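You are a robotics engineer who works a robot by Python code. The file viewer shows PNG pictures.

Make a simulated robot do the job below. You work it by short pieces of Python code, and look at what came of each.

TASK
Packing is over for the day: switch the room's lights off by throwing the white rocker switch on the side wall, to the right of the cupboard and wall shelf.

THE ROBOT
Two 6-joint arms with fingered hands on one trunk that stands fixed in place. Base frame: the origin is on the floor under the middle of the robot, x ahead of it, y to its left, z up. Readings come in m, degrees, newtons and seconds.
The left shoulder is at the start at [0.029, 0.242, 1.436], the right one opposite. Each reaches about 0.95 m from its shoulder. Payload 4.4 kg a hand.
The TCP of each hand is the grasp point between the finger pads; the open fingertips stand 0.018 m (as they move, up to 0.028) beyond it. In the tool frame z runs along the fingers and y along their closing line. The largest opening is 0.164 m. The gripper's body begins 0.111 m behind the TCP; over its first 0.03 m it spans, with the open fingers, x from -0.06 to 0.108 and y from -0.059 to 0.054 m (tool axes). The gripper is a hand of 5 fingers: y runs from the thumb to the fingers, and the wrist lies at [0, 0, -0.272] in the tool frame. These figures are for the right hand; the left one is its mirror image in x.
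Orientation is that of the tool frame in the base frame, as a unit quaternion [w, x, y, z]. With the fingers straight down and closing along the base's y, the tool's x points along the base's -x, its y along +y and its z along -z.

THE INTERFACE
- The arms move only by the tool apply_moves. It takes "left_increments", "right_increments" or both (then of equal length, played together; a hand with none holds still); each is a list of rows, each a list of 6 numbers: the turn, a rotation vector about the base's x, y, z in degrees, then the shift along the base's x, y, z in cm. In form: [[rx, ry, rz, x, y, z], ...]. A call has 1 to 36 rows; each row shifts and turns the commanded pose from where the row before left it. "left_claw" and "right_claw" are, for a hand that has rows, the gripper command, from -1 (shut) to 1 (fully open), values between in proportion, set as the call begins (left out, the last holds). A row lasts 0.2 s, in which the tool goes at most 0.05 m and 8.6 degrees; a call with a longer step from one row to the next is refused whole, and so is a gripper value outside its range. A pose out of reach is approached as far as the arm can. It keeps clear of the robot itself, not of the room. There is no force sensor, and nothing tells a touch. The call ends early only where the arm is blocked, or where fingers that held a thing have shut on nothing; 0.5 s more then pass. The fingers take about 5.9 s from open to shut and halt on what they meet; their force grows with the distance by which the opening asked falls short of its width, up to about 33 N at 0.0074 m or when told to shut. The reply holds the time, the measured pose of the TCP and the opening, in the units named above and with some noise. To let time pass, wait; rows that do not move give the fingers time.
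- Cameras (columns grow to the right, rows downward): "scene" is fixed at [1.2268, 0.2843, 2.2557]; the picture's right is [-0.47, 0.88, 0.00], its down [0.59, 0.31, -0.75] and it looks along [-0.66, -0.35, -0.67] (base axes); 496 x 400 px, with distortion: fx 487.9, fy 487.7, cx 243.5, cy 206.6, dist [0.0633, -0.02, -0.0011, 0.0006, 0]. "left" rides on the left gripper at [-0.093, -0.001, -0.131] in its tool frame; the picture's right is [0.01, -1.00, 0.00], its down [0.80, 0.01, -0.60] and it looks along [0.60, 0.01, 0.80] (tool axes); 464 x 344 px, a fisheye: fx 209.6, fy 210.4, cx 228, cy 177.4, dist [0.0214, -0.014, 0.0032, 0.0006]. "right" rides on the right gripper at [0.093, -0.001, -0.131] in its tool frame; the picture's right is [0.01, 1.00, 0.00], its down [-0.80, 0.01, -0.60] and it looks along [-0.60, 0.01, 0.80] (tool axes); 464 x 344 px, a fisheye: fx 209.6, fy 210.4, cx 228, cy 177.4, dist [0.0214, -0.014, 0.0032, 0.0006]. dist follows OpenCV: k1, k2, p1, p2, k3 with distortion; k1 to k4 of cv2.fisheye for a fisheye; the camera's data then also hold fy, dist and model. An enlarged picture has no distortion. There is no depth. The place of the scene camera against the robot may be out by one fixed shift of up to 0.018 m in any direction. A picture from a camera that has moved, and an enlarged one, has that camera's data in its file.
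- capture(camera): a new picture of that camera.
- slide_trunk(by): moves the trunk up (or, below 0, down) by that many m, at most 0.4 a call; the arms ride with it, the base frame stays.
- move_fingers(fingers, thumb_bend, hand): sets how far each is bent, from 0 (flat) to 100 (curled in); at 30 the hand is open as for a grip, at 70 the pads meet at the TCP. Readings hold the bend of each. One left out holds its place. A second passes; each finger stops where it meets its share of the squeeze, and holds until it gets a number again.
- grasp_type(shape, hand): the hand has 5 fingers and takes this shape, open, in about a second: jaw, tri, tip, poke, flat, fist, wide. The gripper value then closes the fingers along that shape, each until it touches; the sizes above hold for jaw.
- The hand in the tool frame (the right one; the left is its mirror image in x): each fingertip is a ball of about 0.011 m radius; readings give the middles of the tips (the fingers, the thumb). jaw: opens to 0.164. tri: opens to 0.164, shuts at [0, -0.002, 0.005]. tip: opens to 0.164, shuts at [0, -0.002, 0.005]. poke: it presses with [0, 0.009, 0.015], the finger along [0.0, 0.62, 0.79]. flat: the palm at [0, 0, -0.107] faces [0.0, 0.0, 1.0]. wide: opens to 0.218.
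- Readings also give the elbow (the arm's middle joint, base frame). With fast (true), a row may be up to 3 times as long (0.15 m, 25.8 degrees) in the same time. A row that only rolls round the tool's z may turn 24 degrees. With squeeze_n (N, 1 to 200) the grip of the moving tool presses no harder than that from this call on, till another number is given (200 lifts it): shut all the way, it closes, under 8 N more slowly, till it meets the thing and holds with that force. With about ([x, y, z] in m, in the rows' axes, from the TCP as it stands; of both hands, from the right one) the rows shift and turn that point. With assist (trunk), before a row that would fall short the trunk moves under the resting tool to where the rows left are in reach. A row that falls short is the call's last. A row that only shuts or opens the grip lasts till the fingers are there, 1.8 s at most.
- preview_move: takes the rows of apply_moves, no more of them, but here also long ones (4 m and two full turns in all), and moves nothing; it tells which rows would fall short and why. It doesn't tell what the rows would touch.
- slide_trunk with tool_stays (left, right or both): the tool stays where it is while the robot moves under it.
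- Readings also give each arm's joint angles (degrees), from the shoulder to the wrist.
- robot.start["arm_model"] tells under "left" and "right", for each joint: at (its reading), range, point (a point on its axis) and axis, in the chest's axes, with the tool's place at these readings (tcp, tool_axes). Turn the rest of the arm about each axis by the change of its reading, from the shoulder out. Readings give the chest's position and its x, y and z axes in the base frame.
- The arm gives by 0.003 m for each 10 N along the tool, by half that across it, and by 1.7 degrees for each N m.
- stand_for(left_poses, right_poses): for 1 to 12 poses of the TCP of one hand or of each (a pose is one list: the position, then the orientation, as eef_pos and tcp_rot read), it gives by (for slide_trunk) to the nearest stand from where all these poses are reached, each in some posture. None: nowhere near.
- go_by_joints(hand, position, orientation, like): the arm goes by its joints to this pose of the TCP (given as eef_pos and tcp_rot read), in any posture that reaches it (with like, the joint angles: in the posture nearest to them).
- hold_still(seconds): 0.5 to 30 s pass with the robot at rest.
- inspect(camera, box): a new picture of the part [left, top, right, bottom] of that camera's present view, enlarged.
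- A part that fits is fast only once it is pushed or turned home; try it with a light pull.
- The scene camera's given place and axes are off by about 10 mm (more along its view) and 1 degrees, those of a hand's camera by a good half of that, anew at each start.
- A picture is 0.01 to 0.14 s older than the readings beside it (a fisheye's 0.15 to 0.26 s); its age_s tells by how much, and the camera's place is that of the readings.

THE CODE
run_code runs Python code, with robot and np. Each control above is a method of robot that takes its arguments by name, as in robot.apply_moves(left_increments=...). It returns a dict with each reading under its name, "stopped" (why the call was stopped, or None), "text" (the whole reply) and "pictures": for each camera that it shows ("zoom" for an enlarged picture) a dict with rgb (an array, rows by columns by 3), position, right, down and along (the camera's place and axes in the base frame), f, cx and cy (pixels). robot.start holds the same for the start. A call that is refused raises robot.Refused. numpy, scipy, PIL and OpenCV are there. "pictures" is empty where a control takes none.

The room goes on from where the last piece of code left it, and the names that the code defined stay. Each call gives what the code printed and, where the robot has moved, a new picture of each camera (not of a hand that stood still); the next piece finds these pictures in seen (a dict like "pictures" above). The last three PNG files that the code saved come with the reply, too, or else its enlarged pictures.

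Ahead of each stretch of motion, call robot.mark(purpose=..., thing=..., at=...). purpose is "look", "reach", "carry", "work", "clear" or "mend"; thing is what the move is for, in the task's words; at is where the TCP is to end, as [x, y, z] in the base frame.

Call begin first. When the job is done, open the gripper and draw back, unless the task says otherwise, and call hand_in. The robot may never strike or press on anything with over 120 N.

Request:
begin()

```text
The code runs in /workdir/runs/start0.
t: 0.0
left_eef_pos: [0.2806, 0.3354, 1.3787]
left_tcp_rot: [-0.001, -0.001, 1.0, 0.001]
left_width: 0.164
left_shape: jaw
left_bend: [30.0, 30.0]
left_fingertips: [[-0.0426, 0.0926, 0.0062], [-0.0139, 0.0932, 0.0056], [0.0138, 0.0935, 0.0058], [0.0431, 0.0935, 0.0059], [0.0002, -0.0976, 0.0028]]
left_joint angles: [25.2, 126.4, 0.0, 130.3, -46.1, 86.7, -51.5]
left_elbow: [0.0082, 0.5259, 1.649]
right_eef_pos: [0.2342, -0.8676, 1.3096]
right_tcp_rot: [0.0, -0.001, 1.0, 0.001]
right_width: 0.1641
right_shape: jaw
right_bend: [30.0, 30.0]
right_fingertips: [[0.0425, 0.0936, 0.0062], [0.0144, 0.0925, 0.0071], [-0.0144, 0.0929, 0.0068], [-0.0428, 0.0928, 0.007], [-0.0001, -0.0954, 0.0036]]
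right_joint angles: [21.3, 97.4, 0.0, 31.1, -103.6, 107.3, 34.1]
right_elbow: [0.0801, -0.5896, 1.495]
trunk travel left (down, up): [-0.686, 0.056]
chest position: [0.0048, -0.0023, 1.433]
chest axes: [[1.0, 0.0004, -0.0034], [-0.0004, 1.0, 0.0023], [0.0034, -0.0023, 1.0]]
at 0 s; pictures: scene, right, left
```

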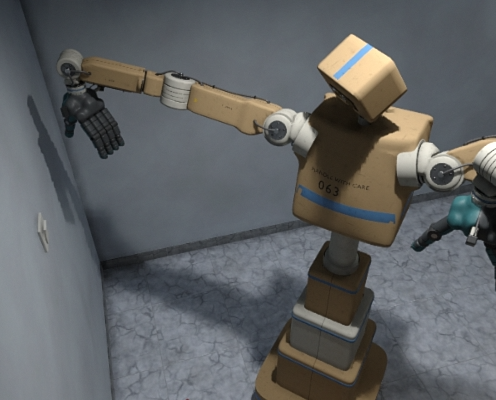

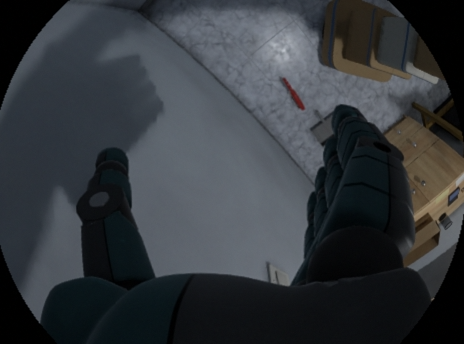

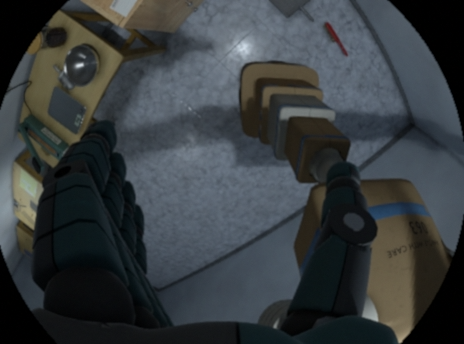

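```python
from PIL import Image
import json
print(robot.start.keys())
print(robot.start['arm_model'])
r=robot.inspect(camera="scene", box=[10,198,76,264])
print(r['text'])
z1=r['pictures']['zoom']
print({k:v for k,v in z1.items() if k!='rgb'}, z1['rgb'].shape)
Image.fromarray(z1['rgb']).save('z1.png')
r=robot.inspect(camera="right", box=[245,245,315,305])
z2=r['pictures']['zoom']
print({k:v for k,v in z2.items() if k!='rgb'}, z2['rgb'].shape)
Image.fromarray(z2['rgb']).save('z2.png')
for k,p in robot.start['pictures'].items():
    print(k,{a:b for a,b in p.items() if a!='rgb'})
Image.fromarray(robot.start['pictures']['scene']['rgb']).resize((1488,1200),Image.LANCZOS).save('sc.png')
```

```text
dict_keys(['stopped', 'text', 't', 'left_eef_pos', 'left_tcp_rot', 'left_width', 'left_shape', 'left_bend', 'left_fingertips', 'left_joint angles', 'left_elbow', 'right_eef_pos', 'right_tcp_rot', 'right_width', 'right_shape', 'right_bend', 'right_fingertips', 'right_joint angles', 'right_elbow', 'trunk travel left (down, up)', 'chest position', 'chest axes', 'pictures', 'arm_model'])
{'left': {'at': [25.15, 126.42, 0.0, 130.29, -46.13, 86.73, -51.48], 'range': [[-66.0, 170.0], [-23.0, 147.0], [0.0, 0.0], [2.0, 144.0], [-164.0, 164.0], [-115.0, 115.0], [-172.0, 172.0]], 'point': [[0.0162, 0.1737, 0.0007], [0.0252, 0.2451, 0.0025], [0.0102, 0.3316, 0.0621], [0.0031, 0.5296, 0.2137], [0.0994, 0.4813, 0.2297], [0.2728, 0.3431, 0.2183], [0.273, 0.343, 0.1633]], 'axis': [[0.0008, -0.956, -0.2933], [0.9041, -0.1247, 0.4087], [0.0, 0.0, 0.0], [0.4032, 0.5655, -0.7194], [-0.7811, 0.6222, 0.0513], [0.6231, 0.7821, 0.0008], [-0.005, 0.003, 1.0]], 'slides': [False, False, False, False, False, False, False], 'tcp': [0.2741, 0.3423, -0.0537], 'tool_axes': [[-1.0, 0.0004, -0.005], [0.0004, 1.0,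 -0.003], [0.005, -0.003, -1.0]]}, 'right': {'at': [21.31, 97.36, 0.0, 31.11, -103.63, 107.28, 34.05], 'range': [[-66.0, 170.0], [-23.0, 147.0], [0.0, 0.0], [2.0, 144.0], [-164.0, 164.0], [-115.0, 115.0], [-172.0, 172.0]], 'point': [[0.0162, -0.1671, 0.0015], [0.0239, -0.2386, 0.0031], [0.0305, -0.3434, 0.0181], [0.0744, -0.5846, 0.0639], [0.1066, -0.6858, 0.0885], [0.225, -0.8611, 0.1555], [0.2253, -0.8613, 0.1005]], 'axis': [[-0.0008, -0.9547, 0.2977], [-0.9307, -0.1082, -0.3495], [0.0, 0.0, 0.0], [-0.3606, 0.1103, 0.9262], [0.5337, -0.79, 0.3019], [0.8284, 0.5601, 0.0014], [0.004, -0.0035, -1.0]], 'slides': [False, False, False, False, False, False, False], 'tcp': [0.2261, -0.862, -0.1165], 'tool_axes': [[-1.0, -0.0002, -0.004], [-0.0002, 1.0, -0.0035], [0.004, -0.0035, -1.0]]}}
6.02 times; it has an f, cx and cy of its own
{'position': array([1.2268, 0.2843, 2.2557]), 'right': array([-0.4728,  0.8811,  0.    ]), 'down': array([ 0.5863,  0.3146, -0.7465]), 'along': array([-0.6578, -0.353 , -0.6654]), 'f': 2935.2, 'cx': 1442.1, 'cy': 50.8, 'age_s': 0.032} (394, 496, 3)
{'position': array([ 0.1405, -0.8695,  1.4423]), 'right': array([-1.410e-02,  9.999e-01,  5.000e-04]), 'down': array([0.8014, 0.011 , 0.598 ]), 'along': array([ 0.5979,  0.0088, -0.8015]), 'f': 1103.8, 'cx': -93.0, 'cy': -358.6, 'age_s': 0.193} (464, 464, 3)
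scene {'position': array([1.2268, 0.2843, 2.2557]), 'right': array([-0.4728,  0.8811,  0.    ]), 'down': array([ 0.5863,  0.3146, -0.7465]), 'along': array([-0.6578, -0.353 , -0.6654]), 'f': 487.9, 'cx': 243.5, 'cy': 206.6, 'fy': 487.7, 'dist': array([ 0.0633, -0.02  , -0.0011,  0.0006,  0.    ]), 'model': 'radial', 'age_s': 0.032}
right {'position': array([ 0.1405, -0.8695,  1.4423]), 'right': array([-1.410e-02,  9.999e-01,  5.000e-04]), 'down': array([0.8014, 0.011 , 0.598 ]), 'along': array([ 0.5979,  0.0088, -0.8015]), 'f': 209.6, 'cx': 228.0, 'cy': 177.4, 'fy': 210.4, 'dist': array([ 0.0214, -0.014 ,  0.0032,  0.0006]), 'model': 'fisheye', 'age_s': 0.193}
left {'position': array([0.3747, 0.3356, 1.51  ]), 'right': array([-0.0135, -0.9999, -0.0018]), 'down': array([-0.8   ,  0.0097,  0.5999]), 'along': array([-0.5998,  0.0095, -0.8   ]), 'f': 209.6, 'cx': 228.0, 'cy': 177.4, 'fy': 210.4, 'dist': array([ 0.0214, -0.014 ,  0.0032,  0.0006]), 'model': 'fisheye', 'age_s': 0.166}
at 0 s; pictures: z1.png, z2.png, sc.png
```

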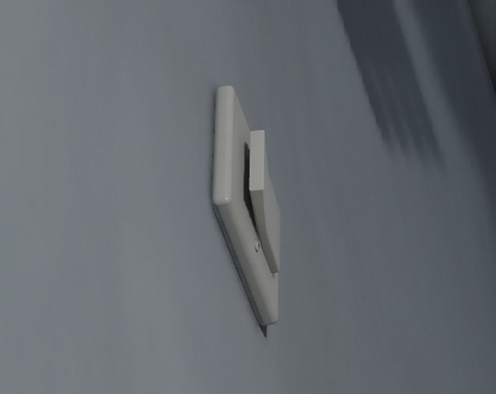

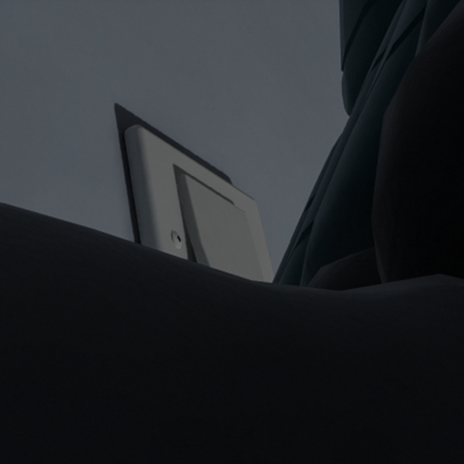

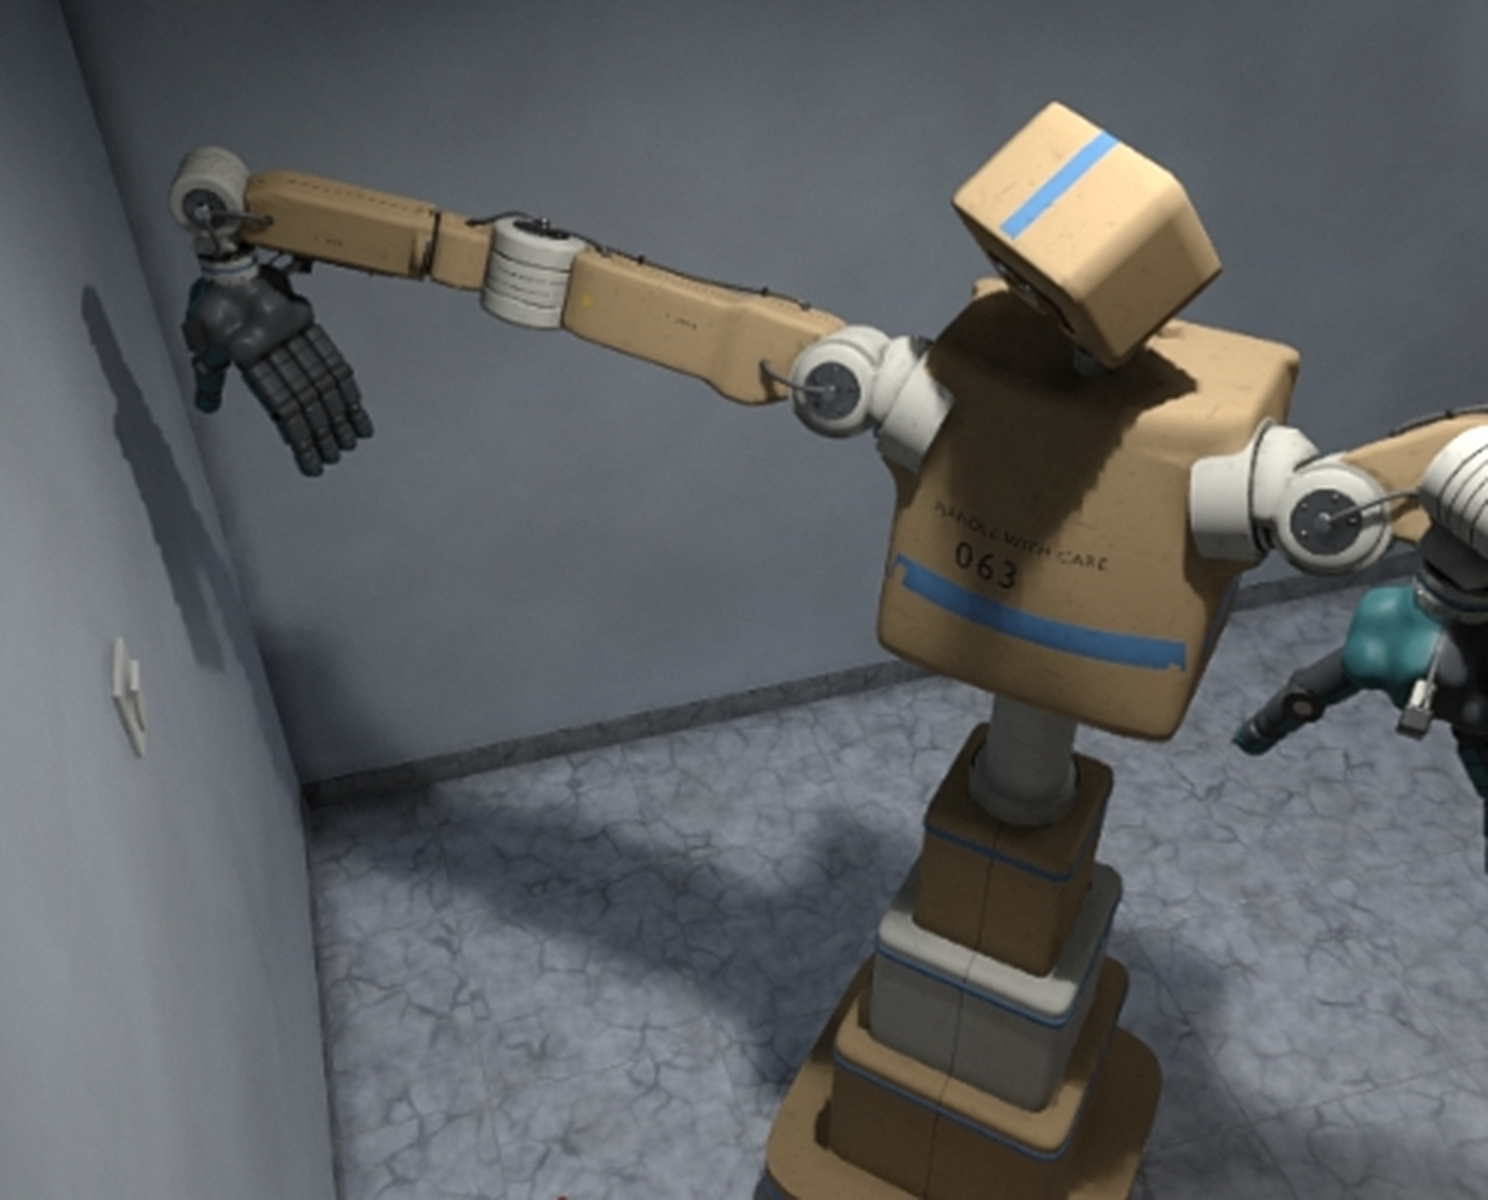

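```python
import cv2
np.set_printoptions(precision=4,suppress=True)
def ray(p,u,v):
    if 'dist' in p and p.get('model')=='fisheye':
        K=np.array([[p['f'],0,p['cx']],[0,p['fy'],p['cy']],[0,0,1.]])
        x,y=cv2.fisheye.undistortPoints(np.array([[[u,v]]],float),K,np.array(p['dist']))[0,0]
    elif 'dist' in p:
        K=np.array([[p['f'],0,p['cx']],[0,p['fy'],p['cy']],[0,0,1.]])
        x,y=cv2.undistortPoints(np.array([[[u,v]]],float),K,np.array(p['dist']))[0,0]
    else:
        x,y=(u-p['cx'])/p['f'],(v-p['cy'])/p['f']
    d=x*np.array(p['right'])+y*np.array(p['down'])+np.array(p['along'])
    return np.array(p['position']),d/np.linalg.norm(d)
def onz(p,u,v,z=0):
    o,d=ray(p,u,v); return o+d*(z-o[2])/d[2]
def tri(rs):
    A=np.zeros((3,3));b=np.zeros(3)
    for o,d in rs:
        M=np.eye(3)-np.outer(d,d);A+=M;b+=M@o
    X=np.linalg.solve(A,b)
    return X,[np.linalg.norm(np.cross(X-o,d)) for o,d in rs]
def proj(p,X):
    X=np.atleast_2d(X)-np.array(p['position'])
    c=np.stack([X@np.array(p['right']),X@np.array(p['down']),X@np.array(p['along'])],1)
    if 'dist' in p:
        K=np.array([[p['f'],0,p['cx']],[0,p['fy'],p['cy']],[0,0,1.]])
        if p.get('model')=='fisheye':
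            return cv2.fisheye.projectPoints(c[None],np.zeros(3),np.zeros(3),K,np.array(p['dist']))[0][0]
        return cv2.projectPoints(c,np.zeros(3),np.zeros(3),K,np.array(p['dist']))[0][:,0]
    return c[:,:2]/c[:,2:]*p['f']+[p['cx'],p['cy']]
S=robot.start['pictures']['scene'];R0=robot.start['pictures']['right'];L0=robot.start['pictures']['left']
for uv in [(306/3,806/3),(322/3,1000/3),(338/3,1195/3),(600/3,742/3),(900/3,683/3),(1400/3,570/3)]:
    print(uv,onz(S,*uv))
for uv in [(140,13),(200,62),(250,112),(310,180)]:
    print(uv,onz(R0,*uv))
print(tri([ray(z1,277,272),ray(z2,178,168)]))
print(tri([ray(z1,277,272),ray(z2,243,211)]))
print(tri([ray(z1,277,320),ray(z2,255,202)]))
Image.fromarray(np.clip(R0['rgb']*1.8,0,255).astype(np.uint8)).resize((1392,1032),Image.LANCZOS).save('r.png')
Image.fromarray(np.clip(L0['rgb']*1.6,0,255).astype(np.uint8)).resize((1392,1032),Image.LANCZOS).save('l.png')
Image.fromarray(np.clip(z1['rgb'][60:360,170:330]*1.5,0,255).astype(np.uint8)).resize((640,1200),Image.LANCZOS).save('z1b.png')
```

```text
(102.0, 268.6666666666667) [-0.1003 -1.3997  0.    ]
(107.33333333333333, 333.3333333333333) [ 0.2395 -1.072   0.    ]
(112.66666666666667, 398.3333333333333) [ 0.508  -0.8117  0.    ]
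(200.0, 247.33333333333334) [-0.5299 -0.9718  0.    ]
(300.0, 227.66666666666666) [-0.9951 -0.4836  0.    ]
(466.6666666666667, 190.0) [-1.9107  0.4052  0.    ]
(140, 13) [-0.1056 -1.4451  0.    ]
(200, 62) [ 0.2768 -1.0509  0.    ]
(250, 112) [ 0.6318 -0.7042  0.    ]
(310, 180) [ 1.2356 -0.106   0.    ]
(array([ 0.6001, -0.7351,  1.1899]), [np.float64(0.013792912964353848), np.float64(0.013792912964353893)])
(array([ 0.6095, -0.713 ,  1.2069]), [np.float64(0.008798941394574936), np.float64(0.008798941394575138)])
(array([ 0.6267, -0.7009,  1.1944]), [np.float64(0.009101526344707447), np.float64(0.00910152634470753)])
at 0 s; pictures: r.png, l.png, z1b.png
```

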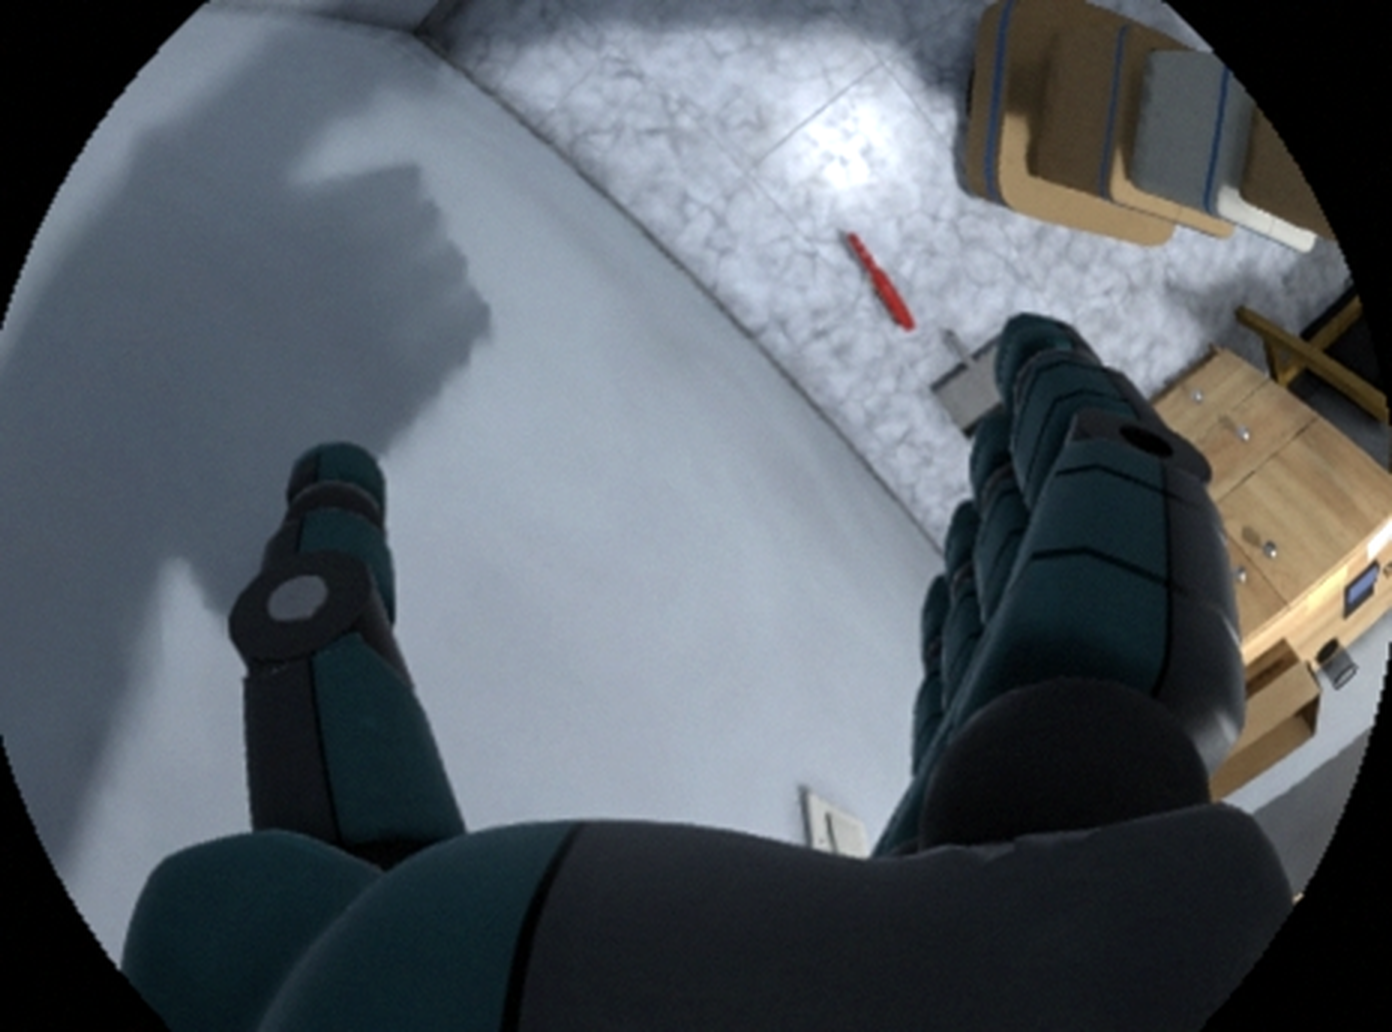

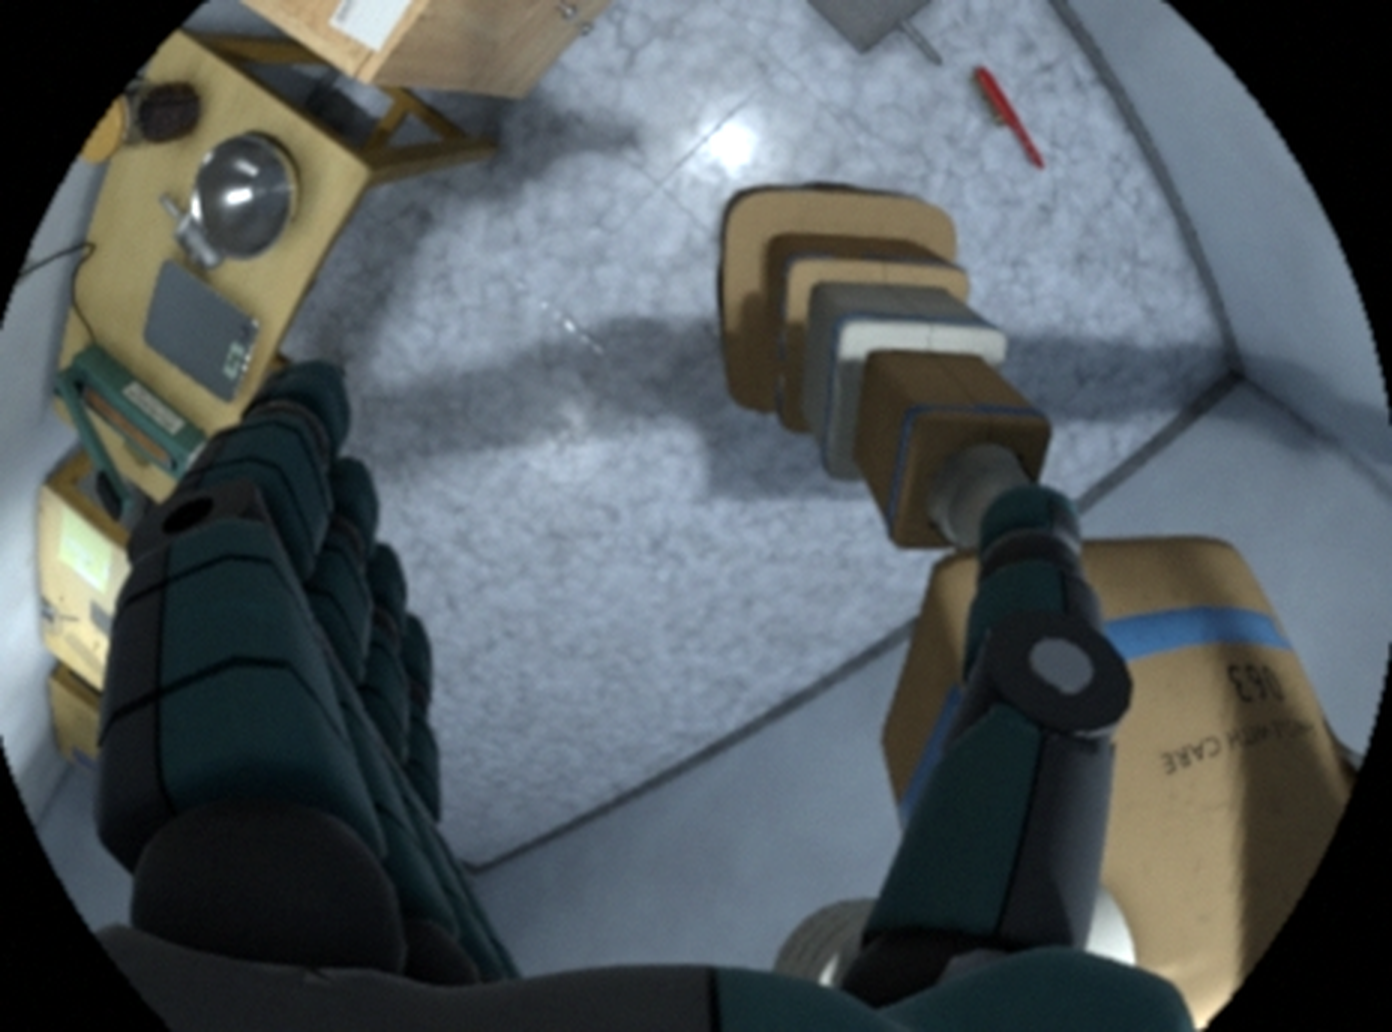

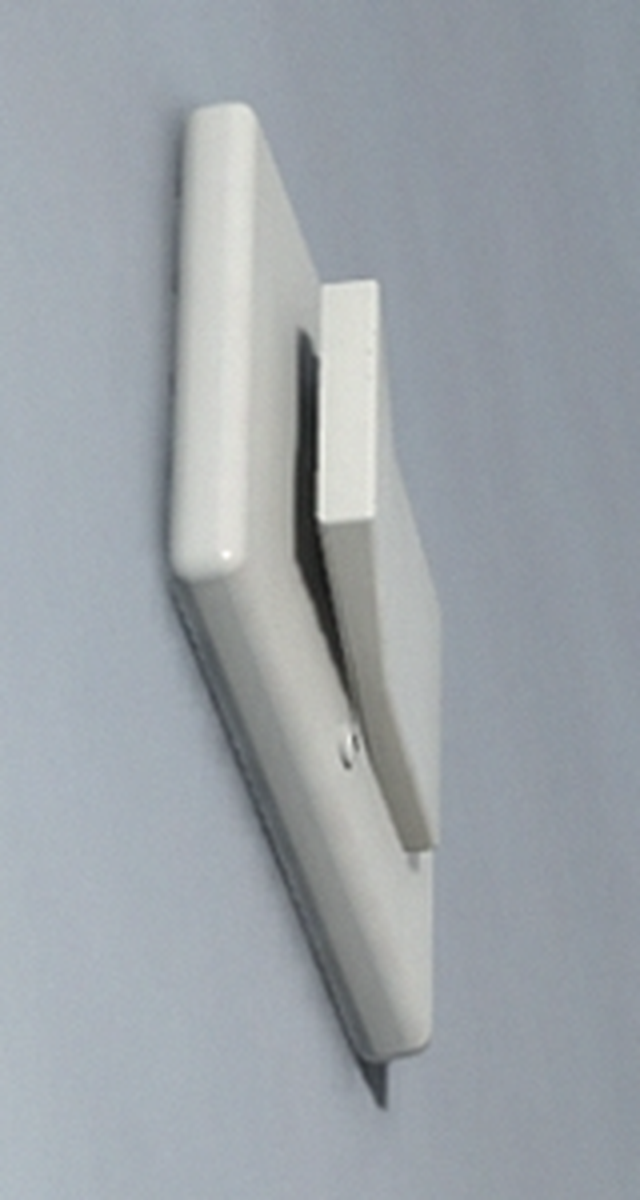

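```python
from scipy.spatial.transform import Rotation as Rot
ang=np.radians(44.4)
U=np.array([np.cos(ang),np.sin(ang),0]);N=np.array([-np.sin(ang),np.cos(ang),0]);Z=np.array([0,0,1.]);A=-N
P0=np.array([0.6095,-0.713,1.2069])
def onplane(p,u,v,P,n):
    o,d=ray(p,u,v); return o+d*((P-o)@n)/(d@n)
def sw(X): return np.array([X@U,X@N,X[2]])
# scene: near side face of the rocker (u const)
for nm,uv in [('rk near top',(170+372/4,60+518/4)),('rk near mid',(170+385/4,60+690/4)),('rk near bot',(170+436/4,60+848/4))]:
    print(nm,sw(onplane(z1,*uv,P0,U)))
T=onplane(z1,170+372/4,60+518/4,P0,U)
print('far top',sw(onz(z1,170+378/4,60+281/4,T[2])))
def q2R(q): return Rot.from_quat([q[1],q[2],q[3],q[0]])
def R2q(R):
    q=R.as_quat(); return [q[3],q[0],q[1],q[2]]
def rows_to(p0,R0_,p1,R1,n,ease=True):
    s=np.linspace(0,1,n+1)
    if ease: s=0.5*s+0.5*(3*s**2-2*s**3)
    rv=(R1*R0_.inv()).as_rotvec(degrees=True);dp=(np.array(p1)-np.array(p0))*100
    return [list(map(float,np.r_[rv*d,dp*d])) for d in np.diff(s)]
Rg=Rot.from_matrix(np.stack([-U,-Z,A],1));print(np.linalg.det(np.stack([-U,-Z,A],1)))
p0=np.array(robot.start['right_eef_pos']);Rs=q2R(robot.start['right_tcp_rot'])
tgt=P0-0.02*U+0.04*Z
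pre=tgt+0.12*N
print(tgt,pre,(Rg*Rs.inv()).magnitude()*57.3)
rows=rows_to(p0,Rs,pre,Rg,16)
print(robot.preview_move(right_increments=rows+[[0,0,0,*(A*13)]])['text'])
```

```text
rk near top [-0.0634 -0.9211  1.2567]
rk near mid [-0.0634 -0.9268  1.2286]
rk near bot [-0.0634 -0.9278  1.201 ]
far top [-0.107  -0.9208  1.2567]
1.0
[ 0.5952 -0.727   1.2469] [ 0.5113 -0.6413  1.2469] 98.27386967829923
right hand would fall short: row 2, 3, 4, 5, 6, 7, 8, 9, 10, 11, 12, 13, 14, 15, 16, 17 (row 2: the arm is stretched; short by 0.018 m and 5.0 degrees; another posture of the arm reaches the last pose; with assist the robot looks for a place from which the rows are in reach)
right fingertips at the last pose, as now bent (base frame): [[0.574, -0.767, 1.156], [0.594, -0.747, 1.156], [0.614, -0.727, 1.156], [0.635, -0.707, 1.156], [0.602, -0.735, 1.345]]
at 0 s; pictures: scene
```

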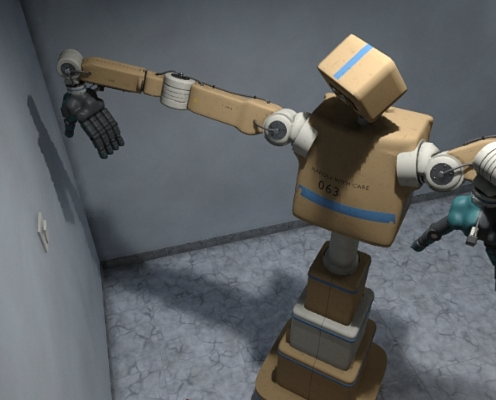

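```python
from scipy.optimize import least_squares
M=robot.start['arm_model']['right']
C0=np.array(robot.start['chest position']);CA=np.array(robot.start['chest axes']).T
q0=np.array(M['at']);rng=np.array(M['range'])
def fk(q,full=False):
    R=np.eye(3);t=np.zeros(3);pts=[]
    for i in range(7):
        ax=np.array(M['axis'][i]);p=np.array(M['point'][i])
        pts.append(C0+CA@(R@p+t))
        if np.linalg.norm(ax)<.5: continue
        Ri=Rot.from_rotvec(ax/np.linalg.norm(ax)*np.radians(q[i]-q0[i])).as_matrix()
        t=t+R@(p-Ri@p);R=R@Ri
    P=C0+CA@(R@np.array(M['tcp'])+t);Rt=CA@R@np.array(M['tool_axes']).T
    return (P,Rot.from_matrix(Rt),pts) if full else (P,Rot.from_matrix(Rt))
print(fk(q0)[0],R2q(fk(q0)[1]))
idx=[0,1,3,4,5,6]
def ik(P,R,qi):
    def f(x):
        q=np.zeros(7);q[idx]=x;p,r=fk(q)
        return np.r_[p-P,0.3*(r*R.inv()).as_rotvec()]
    s=least_squares(f,np.clip(np.array(qi)[idx],rng[idx,0]+.01,rng[idx,1]-.01),bounds=(rng[idx,0],rng[idx,1]))
    q=np.zeros(7);q[idx]=s.x
    return q,np.linalg.norm(s.fun)
def allik(P,R,n=25):
    rs=np.random.RandomState(0);out=[]
    for i in range(n):
        q,e=ik(P,R,rs.uniform(rng[:,0],rng[:,1]))
        if e<1e-3 and not any(np.abs(q-o).max()<2 for o in out): out.append(q)
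    return out
np.set_printoptions(precision=3,suppress=True,linewidth=150)
for roll in [0,45,90,135,180,-45,-90,-135]:
    Rr=Rg*Rot.from_euler('z',roll,degrees=True)
    print('roll',roll,'y',sw(Rr.as_matrix()[:,1]), 'turn',(Rr*Rs.inv()).magnitude()*57.3)
    for q in allik(pre,Rr,14):
        q2,e=ik(tgt,Rr,q)
        print('  ',q.round(0),q2.round(0),round(e,4),'elbow',fk(q,True)[2][3])
```

```text
[ 0.2308 -0.8639  1.3137] [np.float64(0.0003004563803268611), np.float64(-0.00030067173571121945), np.float64(0.9999997300095566), np.float64(-0.0005994191228319881)]
roll 0 y [ 0.  0. -1.] turn 98.27386967829923
   [ -9.  54.   0. 116. 147.  64.  82.] [  5.  54.   0.  92. 150.  49.  82.] 0.0 elbow [ 0.004 -0.527  1.225]
   [ -9.  54.   0. 116. -33. -64. -98.] [  5.  54.   0.  92. -30. -49. -98.] 0.0 elbow [ 0.004 -0.527  1.225]
roll 45 y [ 0.707  0.    -0.707] turn 90.09034204361785
   [ -9.  54.   0. 116. -33. -64. -53.] [  5.  54.   0.  92. -30. -49. -53.] 0.0 elbow [ 0.004 -0.527  1.225]
   [ -9.  54.   0. 116. 147.  64. 127.] [  5.  54.   0.  92. 150.  49. 127.] 0.0 elbow [ 0.004 -0.528  1.225]
roll 90 y [ 1.  0. -0.] turn 98.72683770047293
   [ -9.  54.   0. 116. -33. -64.  -8.] [  5.  54.   0.  92. -30. -49.  -8.] 0.0 elbow [ 0.004 -0.527  1.225]
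   [ -9.  54.   0. 116. 147.  65. 172.] [  5.  54.   0.  92. 150.  49. 172.] 0.0003 elbow [ 0.004 -0.527  1.225]
roll 135 y [0.707 0.    0.707] turn 120.42281518494188
   [ -9.  54.   0. 116. -33. -64.  37.] [  5.  54.   0.  92. -30. -49.  37.] 0.0 elbow [ 0.004 -0.527  1.225]
   [  -9.   54.    0.  116.  147.   64. -143.] [   5.   54.    0.   92.  150.   49. -143.] 0.0 elbow [ 0.004 -0.528  1.225]
roll 180 y [ 0. -0.  1.] turn 149.06477096631428
   [ -9.  54.   0. 116. -33. -64.  82.] [  5.  54.   0.  92. -30. -49.  82.] 0.0 elbow [ 0.004 -0.527  1.225]
   [ -9.  54.   0. 116. 147.  64. -98.] [  5.  54.   0.  92. 150.  49. -98.] 0.0 elbow [ 0.004 -0.528  1.225]
roll -45 y [-0.707 -0.    -0.707] turn 119.69087586500899
   [ -9.  54.   0. 116. 147.  64.  37.] [  5.  54.   0.  92. 150.  49.  37.] 0.0 elbow [ 0.004 -0.527  1.225]
   [  -9.   54.    0.  116.  -33.  -64. -143.] [   5.   54.    0.   92.  -30.  -49. -143.] 0.0 elbow [ 0.004 -0.527  1.225]
roll -90 y [-1. -0. -0.] turn 148.20431441390087
   [ -9.  54.   0. 116. -33. -64. 172.] [  5.  54.   0.  92. -30. -49. 172.] 0.0003 elbow [ 0.004 -0.527  1.224]
   [ -9.  54.   0. 116. 147.  64.  -8.] [  5.  54.   0.  92. 150.  49.  -8.] 0.0 elbow [ 0.004 -0.527  1.225]
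roll -135 y [-0.707 -0.     0.707] turn 179.5649308410535
   [ -9.  54.   0. 116. -33. -64. 127.] [  5.  54.   0.  92. -30. -49. 127.] 0.0 elbow [ 0.004 -0.527  1.225]
   [ -9.  54.   0. 116. 147.  64. -53.] [  5.  54.   0.  92. 150.  49. -53.] 0.0 elbow [ 0.004 -0.527  1.225]
at 0 s; pictures: none, as the robot has not moved
```

```python
FD=np.array([0,.62,.79]);FD/=np.linalg.norm(FD)
def mk(pitch,yaw,roll):
    # pitch: tool z down from the wall normal, yaw: toward +U
    return Rot.from_rotvec(Z*np.radians(yaw))*Rot.from_rotvec(U*np.radians(pitch))*Rg*Rot.from_euler('z',roll,degrees=True)
print(sw(mk(38,0,180).as_matrix()[:,2]),sw(mk(0,20,180).as_matrix()[:,2]))
def track(P1,R1,n=10,q=q0):
    Pa,Ra=fk(q);rv=(R1*Ra.inv()).as_rotvec();qs=[];em=0
    for s in np.linspace(0,1,n+1)[1:]:
        q,e=ik(Pa+(P1-Pa)*s,Rot.from_rotvec(rv*s)*Ra,q);em=max(em,e);qs.append(q)
    return np.array(qs),em
for pitch,yaw,roll in [(38,0,180),(38,15,180),(30,20,180),(30,25,-140),(38,0,135),(45,10,180),(20,30,-120),(25,25,180),(38,15,-160)]:
    R1=mk(pitch,yaw,roll)
    qs,em=track(pre,R1)
    q2,e=ik(tgt,R1,qs[-1])
    print((pitch,yaw,roll),'turn %.0f'%((R1*Rs.inv()).magnitude()*57.3),'finger off %.0f'%np.degrees(np.arccos(R1.apply(FD)@A)),'err %.3f'%em,qs[-1].round(0),'minq5 %.0f'%qs[:,4].min(),'minelb %.0f'%qs[:,3].min(),q2.round(0),round(e,4))
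```

```text
[ 0.    -0.788 -0.616] [ 0.342 -0.94  -0.   ]
(38, 0, 180) turn 140 finger off 0 err 0.094 [ -0.  86.   0. 114.  36. -75.  76.] minq5 -74 minelb 40 [ 19.  69.   0.  88.  30. -72.  49.] 0.0
(38, 15, 180) turn 127 finger off 15 err 0.081 [-21. 111.   0. 111.  42. -42.  87.] minq5 -77 minelb 38 [ 11.  78.   0.  86.  49. -55.  37.] 0.0
(30, 20, 180) turn 125 finger off 22 err 0.087 [-28. 111.   0. 113.  16. -38. 107.] minq5 -79 minelb 37 [  2.  81.   0.  89.  46. -39.  42.] 0.0
(30, 25, -140) turn 155 finger off 2 err 0.078 [-30. 111.   0. 110.  11. -31. 148.] minq5 -103 minelb 28 [ -0.  83.   0.  86.  56. -33.  72.] 0.0
(38, 0, 135) turn 102 finger off 27 err 0.107 [  26.   62.    0.   96. -156.   96.  172.] minq5 -156 minelb 41 [  26.   66.    0.   78. -147.   73.  172.] 0.0377
(45, 10, 180) turn 130 finger off 12 err 0.079 [-16. 111.   0. 109.  58. -47.  77.] minq5 -77 minelb 39 [ 20.  73.   0.  82.  47. -69.  34.] 0.0
(20, 30, -120) turn 168 finger off 3 err 0.213 [ 42.  69.   0.   2. -58.  73. 154.] minq5 -135 minelb 2 [ 51.  66.   0.   2. -69.  56. 159.] 0.1245
(25, 25, 180) turn 123 finger off 28 err 0.085 [-35. 111.   0. 112.  -6. -35. 124.] minq5 -82 minelb 36 [-51. 132.   0.  90. -31. -23. 172.] 0.0242
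(38, 15, -160) turn 145 finger off 3 err 0.079 [-21. 111.   0. 111.  42. -42. 107.] minq5 -86 minelb 35 [ 11.  78.   0.  86.  49. -55.  57.] 0.0
at 0 s; pictures: none, as the robot has not moved
```

```python
wallN=-0.94
box=np.array([[x,y,z] for x in(-.064,.064) for y in(-.059,.087) for z in(-.173,.018)]+[[.12,0,-.131]])
def jpath(q1,n=20,qa=q0):
    s=np.linspace(0,1,n+1);s=0.5*s+0.5*(3*s**2-2*s**3)
    return [qa+(q1-qa)*t for t in s]
def rows_from(qs):
    F=[fk(q) for q in qs]
    return [list(map(float,np.r_[(b[1]*a[1].inv()).as_rotvec(degrees=True),(b[0]-a[0])*100])) for a,b in zip(F[:-1],F[1:])]
for pitch,roll in [(0,0),(0,45),(0,90),(0,135),(0,180),(20,180)]:
    R1=mk(pitch,0,roll)
    q1,e=ik(pre,R1,[-9,54,0,116,-33,-64,-98+roll])
    qs=jpath(q1)
    F=[fk(q) for q in qs]
    cl=[((r.apply(box)+p)@N).min()-wallN for p,r in F]
    rows=np.array(rows_from(qs))
    print(pitch,roll,q1.round(0),'clear %.3f'%min(cl),'len %.1f'%np.linalg.norm(rows[:,3:],axis=1).sum(),'rot %.0f'%np.linalg.norm(rows[:,:3],axis=1).sum())
    if roll==0: print(np.array([sw(p) for p,r in F[::2]]))
    print(robot.preview_move(right_increments=rows.tolist())['text'].split('\n')[0])
```

```text
0 0 [ -9.  54.   0. 116. -33. -64. -98.] clear -0.098 len 72.0 rot 176
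[[-0.44  -0.779  1.314]
 [-0.397 -0.835  1.288]
 [-0.321 -0.898  1.263]
 [-0.217 -0.943  1.248]
 [-0.107 -0.959  1.255]
 [-0.023 -0.947  1.28 ]
 [ 0.014 -0.924  1.309]
 [ 0.007 -0.899  1.32 ]
 [-0.023 -0.873  1.307]
 [-0.057 -0.844  1.277]
 [-0.083 -0.816  1.247]]
every row is in reach
0 45 [ -9.  54.   0. 116. -33. -64. -53.] clear -0.094 len 72.0 rot 162
every row is in reach
0 90 [ -9.  54.   0. 116. -33. -64.  -8.] clear -0.084 len 72.0 rot 160
every row is in reach
0 135 [ -9.  54.   0. 116. -33. -64.  37.] clear -0.084 len 72.0 rot 168
every row is in reach
0 180 [ -9.  54.   0. 116. -33. -64.  82.] clear -0.093 len 72.0 rot 184
every row is in reach
20 180 [ -6.  74.   0. 120.   5. -75.  81.] clear -0.094 len 78.7 rot 197
every row is in reach
at 0 s; pictures: scene
```

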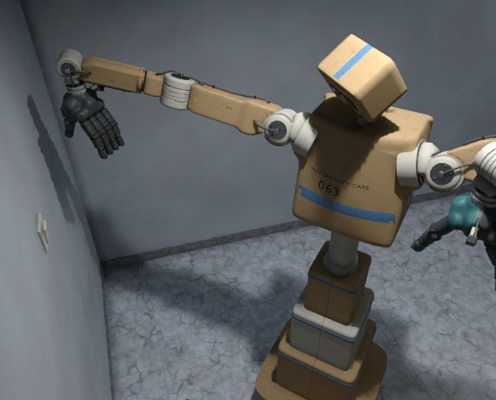

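```python
import time
AX=np.array(M['axis']);PT=np.array(M['point'])
def fkv(Q):
    n=len(Q);R=np.tile(np.eye(3),(n,1,1));t=np.zeros((n,3));pts={}
    for i in idx:
        pts[i]=C0+(R@PT[i]+t)@CA.T
        Ri=Rot.from_rotvec(np.outer(np.radians(Q[:,i]-q0[i]),AX[i]/np.linalg.norm(AX[i]))).as_matrix()
        t=t+np.einsum('nij,nj->ni',R,PT[i]-Ri@PT[i]);R=R@Ri
    return C0+(R@np.array(M['tcp'])+t)@CA.T, CA@R@np.array(M['tool_axes']).T, pts
def opt(q1,n=24,K=4,cl=0.07):
    s=np.linspace(0,1,n+1)
    def Qf(c,s=s):
        Q=q0+np.outer(s,q1-q0);B=np.sin(np.pi*np.outer(s,np.arange(1,K+1)))
        Q[:,idx]+=B@c.reshape(K,6);return Q
    def f(c):
        Q=Qf(c);P,R,_=fkv(Q)
        dr=Rot.from_matrix(R[1:]@R[:-1].transpose(0,2,1)).as_rotvec()
        d=(np.einsum('nij,bj->nbi',R,box)+P[:,None])@N-wallN
        lim=np.maximum(0,Q-(rng[:,1]-5))[:,idx]+np.maximum(0,rng[:,0]+5-Q)[:,idx]
        return np.r_[np.diff(P,axis=0).ravel(),0.2*dr.ravel(),0.08*np.radians(np.diff(Q,axis=0)).ravel(),3*np.maximum(0,cl-d).ravel(),0.02*lim.ravel()]
    c=least_squares(f,np.zeros(K*6),x_scale=10.).x
    return lambda s:Qf(c,s)
def stats(Q):
    P,R,pts=fkv(Q);dr=Rot.from_matrix(R[1:]@R[:-1].transpose(0,2,1)).magnitude()
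    d=(np.einsum('nij,bj->nbi',R,box)+P[:,None])@N-wallN
    return 'len %.3f rot %.0f clear %.3f joints %s'%(np.linalg.norm(np.diff(P,axis=0),axis=1).sum(),np.degrees(dr.sum()),d.min(),np.abs(np.diff(Q,axis=0)).sum(0).round(0))
ss=np.linspace(0,1,25)
for pitch,yaw,roll,seed in [(0,0,0,[-9,54,0,116,-33,-64,-98]),(0,0,45,[-9,54,0,116,-33,-64,-53]),(0,0,90,[-9,54,0,116,-33,-64,-8]),(10,0,90,[-9,54,0,116,-33,-64,-8]),(15,0,135,[-9,54,0,116,-33,-64,37]),
    (30,-10,100,[20,60,0,100,-155,95,140]),(25,-15,100,[20,60,0,100,-155,95,140]),(35,0,120,[20,60,0,100,-155,95,140]),(30,0,110,[20,60,0,100,-155,95,140])]:
    R1=mk(pitch,yaw,roll);q1,e=ik(tgt+0.10*N,R1,seed);q2,e2=ik(tgt,R1,q1)
    print((pitch,yaw,roll),'off %.0f'%np.degrees(np.arccos(R1.apply(FD)@A)),q1.round(0),round(e,3),q2.round(0),round(e2,3),stats(opt(q1)(ss)))
```

```text
(0, 0, 0) off 38 [ -7.  54.   0. 113. -32. -62. -97.] 0.0 [  5.  54.   0.  92. -30. -49. -98.] 0.0 len 0.524 rot 128 clear 0.069 joints [110.  67.   0.  84. 113. 170. 132.]
(0, 0, 45) off 38 [ -7.  54.   0. 113. -32. -62. -52.] 0.0 [  5.  54.   0.  92. -30. -49. -53.] 0.0 len 0.507 rot 123 clear 0.069 joints [ 96.  62.   0.  82. 102. 170.  87.]
(0, 0, 90) off 38 [ -7.  54.   0. 113. -32. -62.  -7.] 0.0 [  5.  54.   0.  92. -30. -49.  -8.] 0.0 len 0.536 rot 113 clear 0.069 joints [ 98.  59.   0.  83. 101. 170.  66.]
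(10, 0, 90) off 39 [ -6.  63.   0. 116. -13. -69. -11.] 0.0 [  6.  60.   0.  95. -11. -55. -18.] 0.0 len 0.534 rot 105 clear 0.069 joints [103.  53.   0.  85. 106. 176.  72.]
(15, 0, 135) off 29 [ -5.  68.   0. 117.  -4. -71.  34.] 0.0 [  7.  63.   0.  96.  -2. -58.  23.] 0.0 len 0.512 rot 121 clear 0.059 joints [101.  51.   0.  87. 105. 178.  78.]
(30, -10, 100) off 34 [   8.   69.    0.  112. -164.   88.  172.] 0.007 [  19.   64.    0.   91. -164.   76.  159.] 0.016 len 0.413 rot 105 clear 0.038 joints [ 24.  32.   0.  94.  74.  24. 138.]
(25, -15, 100) off 27 [  10.   69.    0.  112. -164.   91.  172.] 0.039 [  17.   66.    0.   92. -164.   76.  163.] 0.046 len 0.417 rot 108 clear 0.033 joints [ 24.  31.   0.  96.  72.  25. 138.]
(35, 0, 120) off 35 [  16.   66.    0.  103. -156.   87.  172.] 0.055 [  17.   69.    0.   89. -153.   70.  172.] 0.0 len 0.521 rot 112 clear 0.004 joints [ 29.  32.   0. 113.  64.  38. 138.]
(30, 0, 110) off 38 [   9.   68.    0.  110. -163.   82.  172.] 0.033 [  14.   68.    0.   92. -159.   66.  166.] 0.0 len 0.453 rot 107 clear 0.029 joints [ 28.  33.   0.  99.  74.  31. 138.]
at 0 s; pictures: none, as the robot has not moved
```

```python
pre=tgt+0.09*N
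robot.mark(purpose="reach",thing="white rocker switch",at=[float(x) for x in pre])
r=robot.grasp_type(shape="poke",hand="right")
print(r['text'])
```

```text
t: 1.6
left_eef_pos: [0.2805, 0.3352, 1.3784]
left_tcp_rot: [-0.001, -0.001, 1.0, 0.002]
left_width: 0.164
left_shape: jaw
left_bend: [30.0, 30.0]
left_fingertips: [[-0.0426, 0.0926, 0.0062], [-0.0139, 0.0932, 0.0056], [0.0138, 0.0935, 0.0058], [0.0431, 0.0935, 0.0059], [0.0002, -0.0976, 0.0028]]
left_joint angles: [25.0, 126.7, 0.0, 130.3, -46.0, 86.5, -51.6]
left_elbow: [0.0063, 0.5247, 1.6481]
right_eef_pos: [0.2337, -0.8675, 1.3091]
right_tcp_rot: [-0.001, -0.002, 1.0, 0.002]
right_width: 0.0
right_shape: poke
right_bend: [63.0, 77.0]
right_fingertips: [[0.0424, 0.0315, -0.0107], [0.0138, 0.0323, -0.0102], [-0.014, 0.0321, -0.0114], [-0.0421, 0.0301, -0.0105], [0.0006, 0.0226, -0.0129]]
right_joint angles: [21.6, 97.2, 0.0, 31.0, -104.0, 107.4, 33.9]
right_elbow: [0.0801, -0.5896, 1.495]
trunk travel left (down, up): [-0.686, 0.056]
chest position: [0.0048, -0.0024, 1.433]
chest axes: [[1.0, 0.0, -0.0034], [0.0, 1.0, 0.0024], [0.0034, -0.0024, 1.0]]
at 2 s; pictures: scene, right
```

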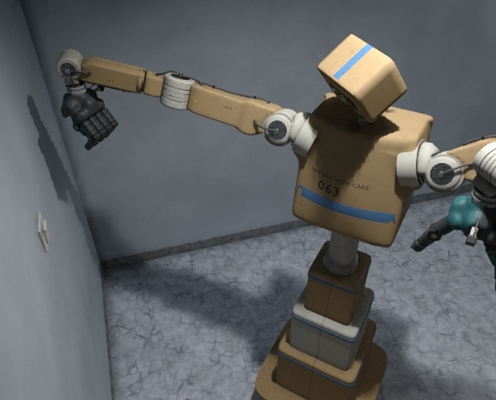

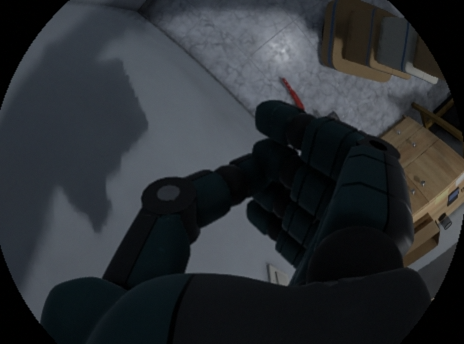

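```python
r=robot.capture(camera="right");print(r['text']);print(r.keys())
def sv(p,name,k=3,g=1.8):
    im=Image.fromarray((255*np.clip(p['rgb']/255.*g,0,1)**0.8).astype(np.uint8));im.resize((int(im.width*k),int(im.height*k)),Image.LANCZOS).save(name)
sv(r['pictures']['right'],'r.png')
r=robot.inspect(camera="scene",box=[45,80,135,160]);zh=r['pictures']['zoom'];sv(zh,'h.png',2)
print(robot.preview_move(right_increments=[[0,0,0,0,0,0]])['text'])
```

```text
taken
dict_keys(['stopped', 'text', 'taken', 'pictures'])
every row is in reach
right fingertips at the last pose, as now bent (base frame): [[0.188, -0.834, 1.323], [0.217, -0.833, 1.323], [0.245, -0.833, 1.323], [0.274, -0.834, 1.323], [0.231, -0.843, 1.325]]
at 2 s; pictures: scene, r.png, h.png
```

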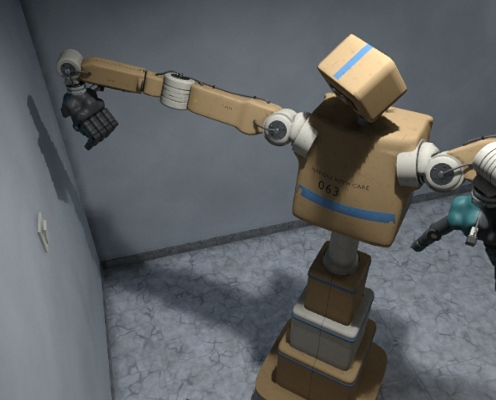

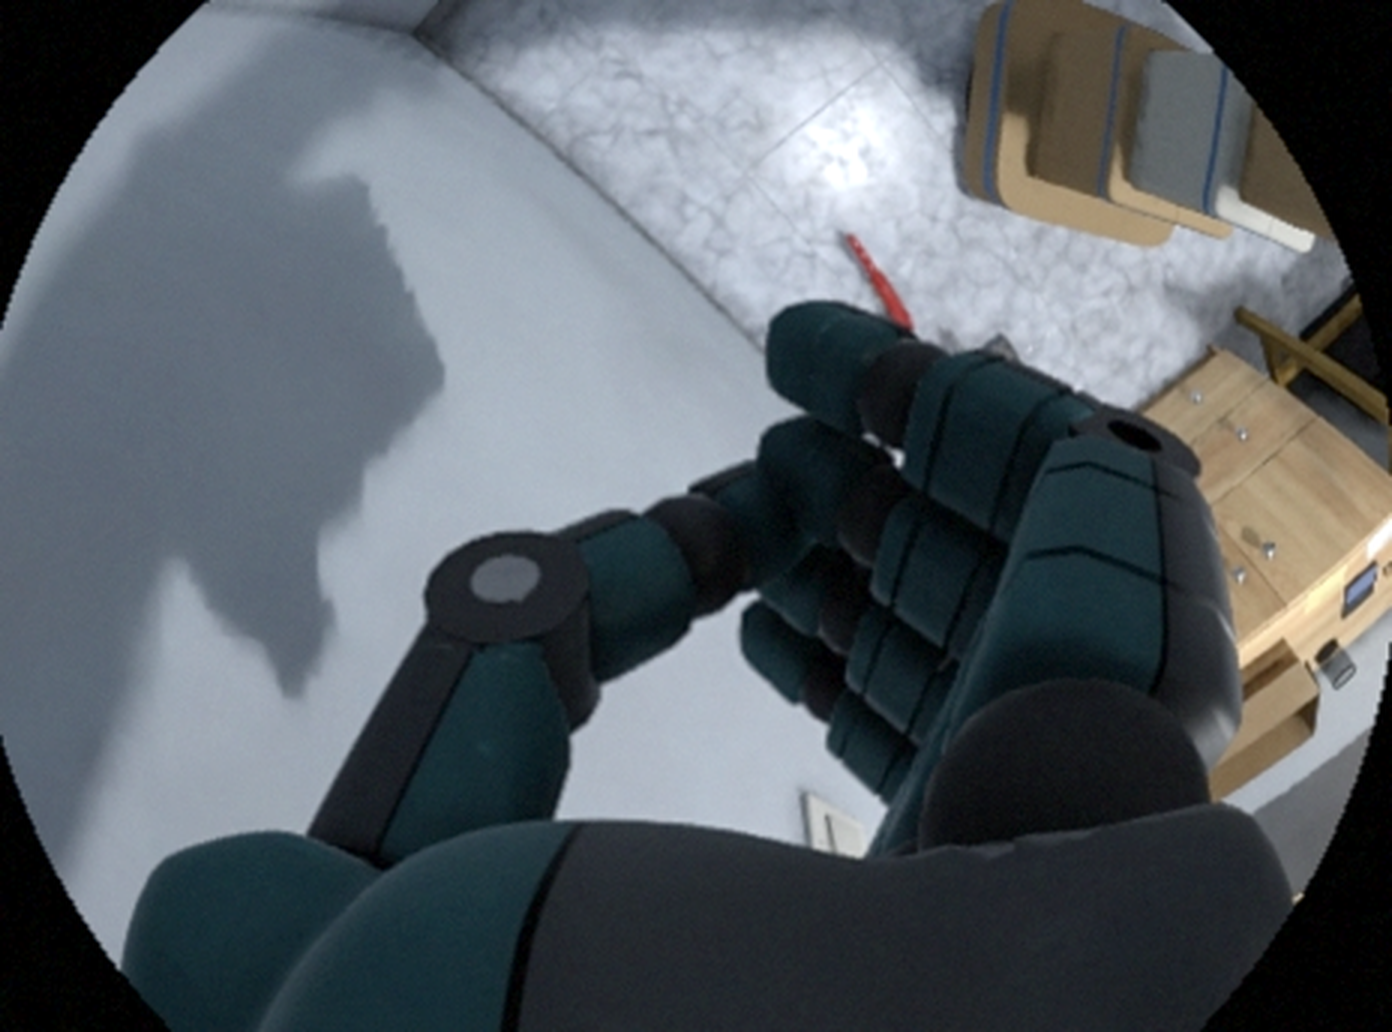

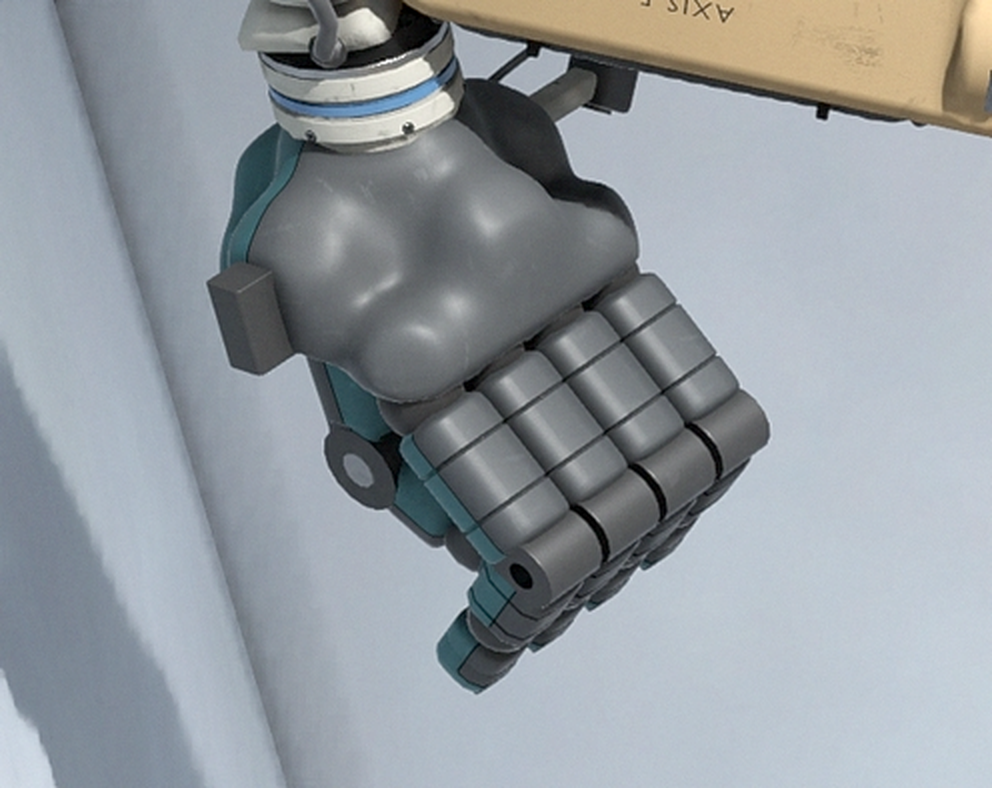

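```python
r=robot.move_fingers(thumb_bend=60,hand="right")
for k in r:
    if k.startswith('right') or k in('stopped','t'): print(k,r[k])
last=r
```

```text
stopped None
t 3.0
right_eef_pos [0.2326, -0.8681, 1.3097]
right_tcp_rot [-0.001, -0.001, 1.0, 0.001]
right_width 0.0557
right_shape fingers
right_bend [74.0, 60.0]
right_fingertips [[0.0426, 0.0142, -0.0262], [0.0137, 0.0137, -0.026], [-0.0136, 0.0137, -0.0266], [-0.0433, 0.0143, -0.026], [0.0, -0.0336, 0.0023]]
right_joint angles [21.6, 97.2, 0.0, 31.0, -103.9, 107.4, 34.0]
right_elbow [0.0801, -0.5896, 1.495]
at 3 s; pictures: scene, right
```

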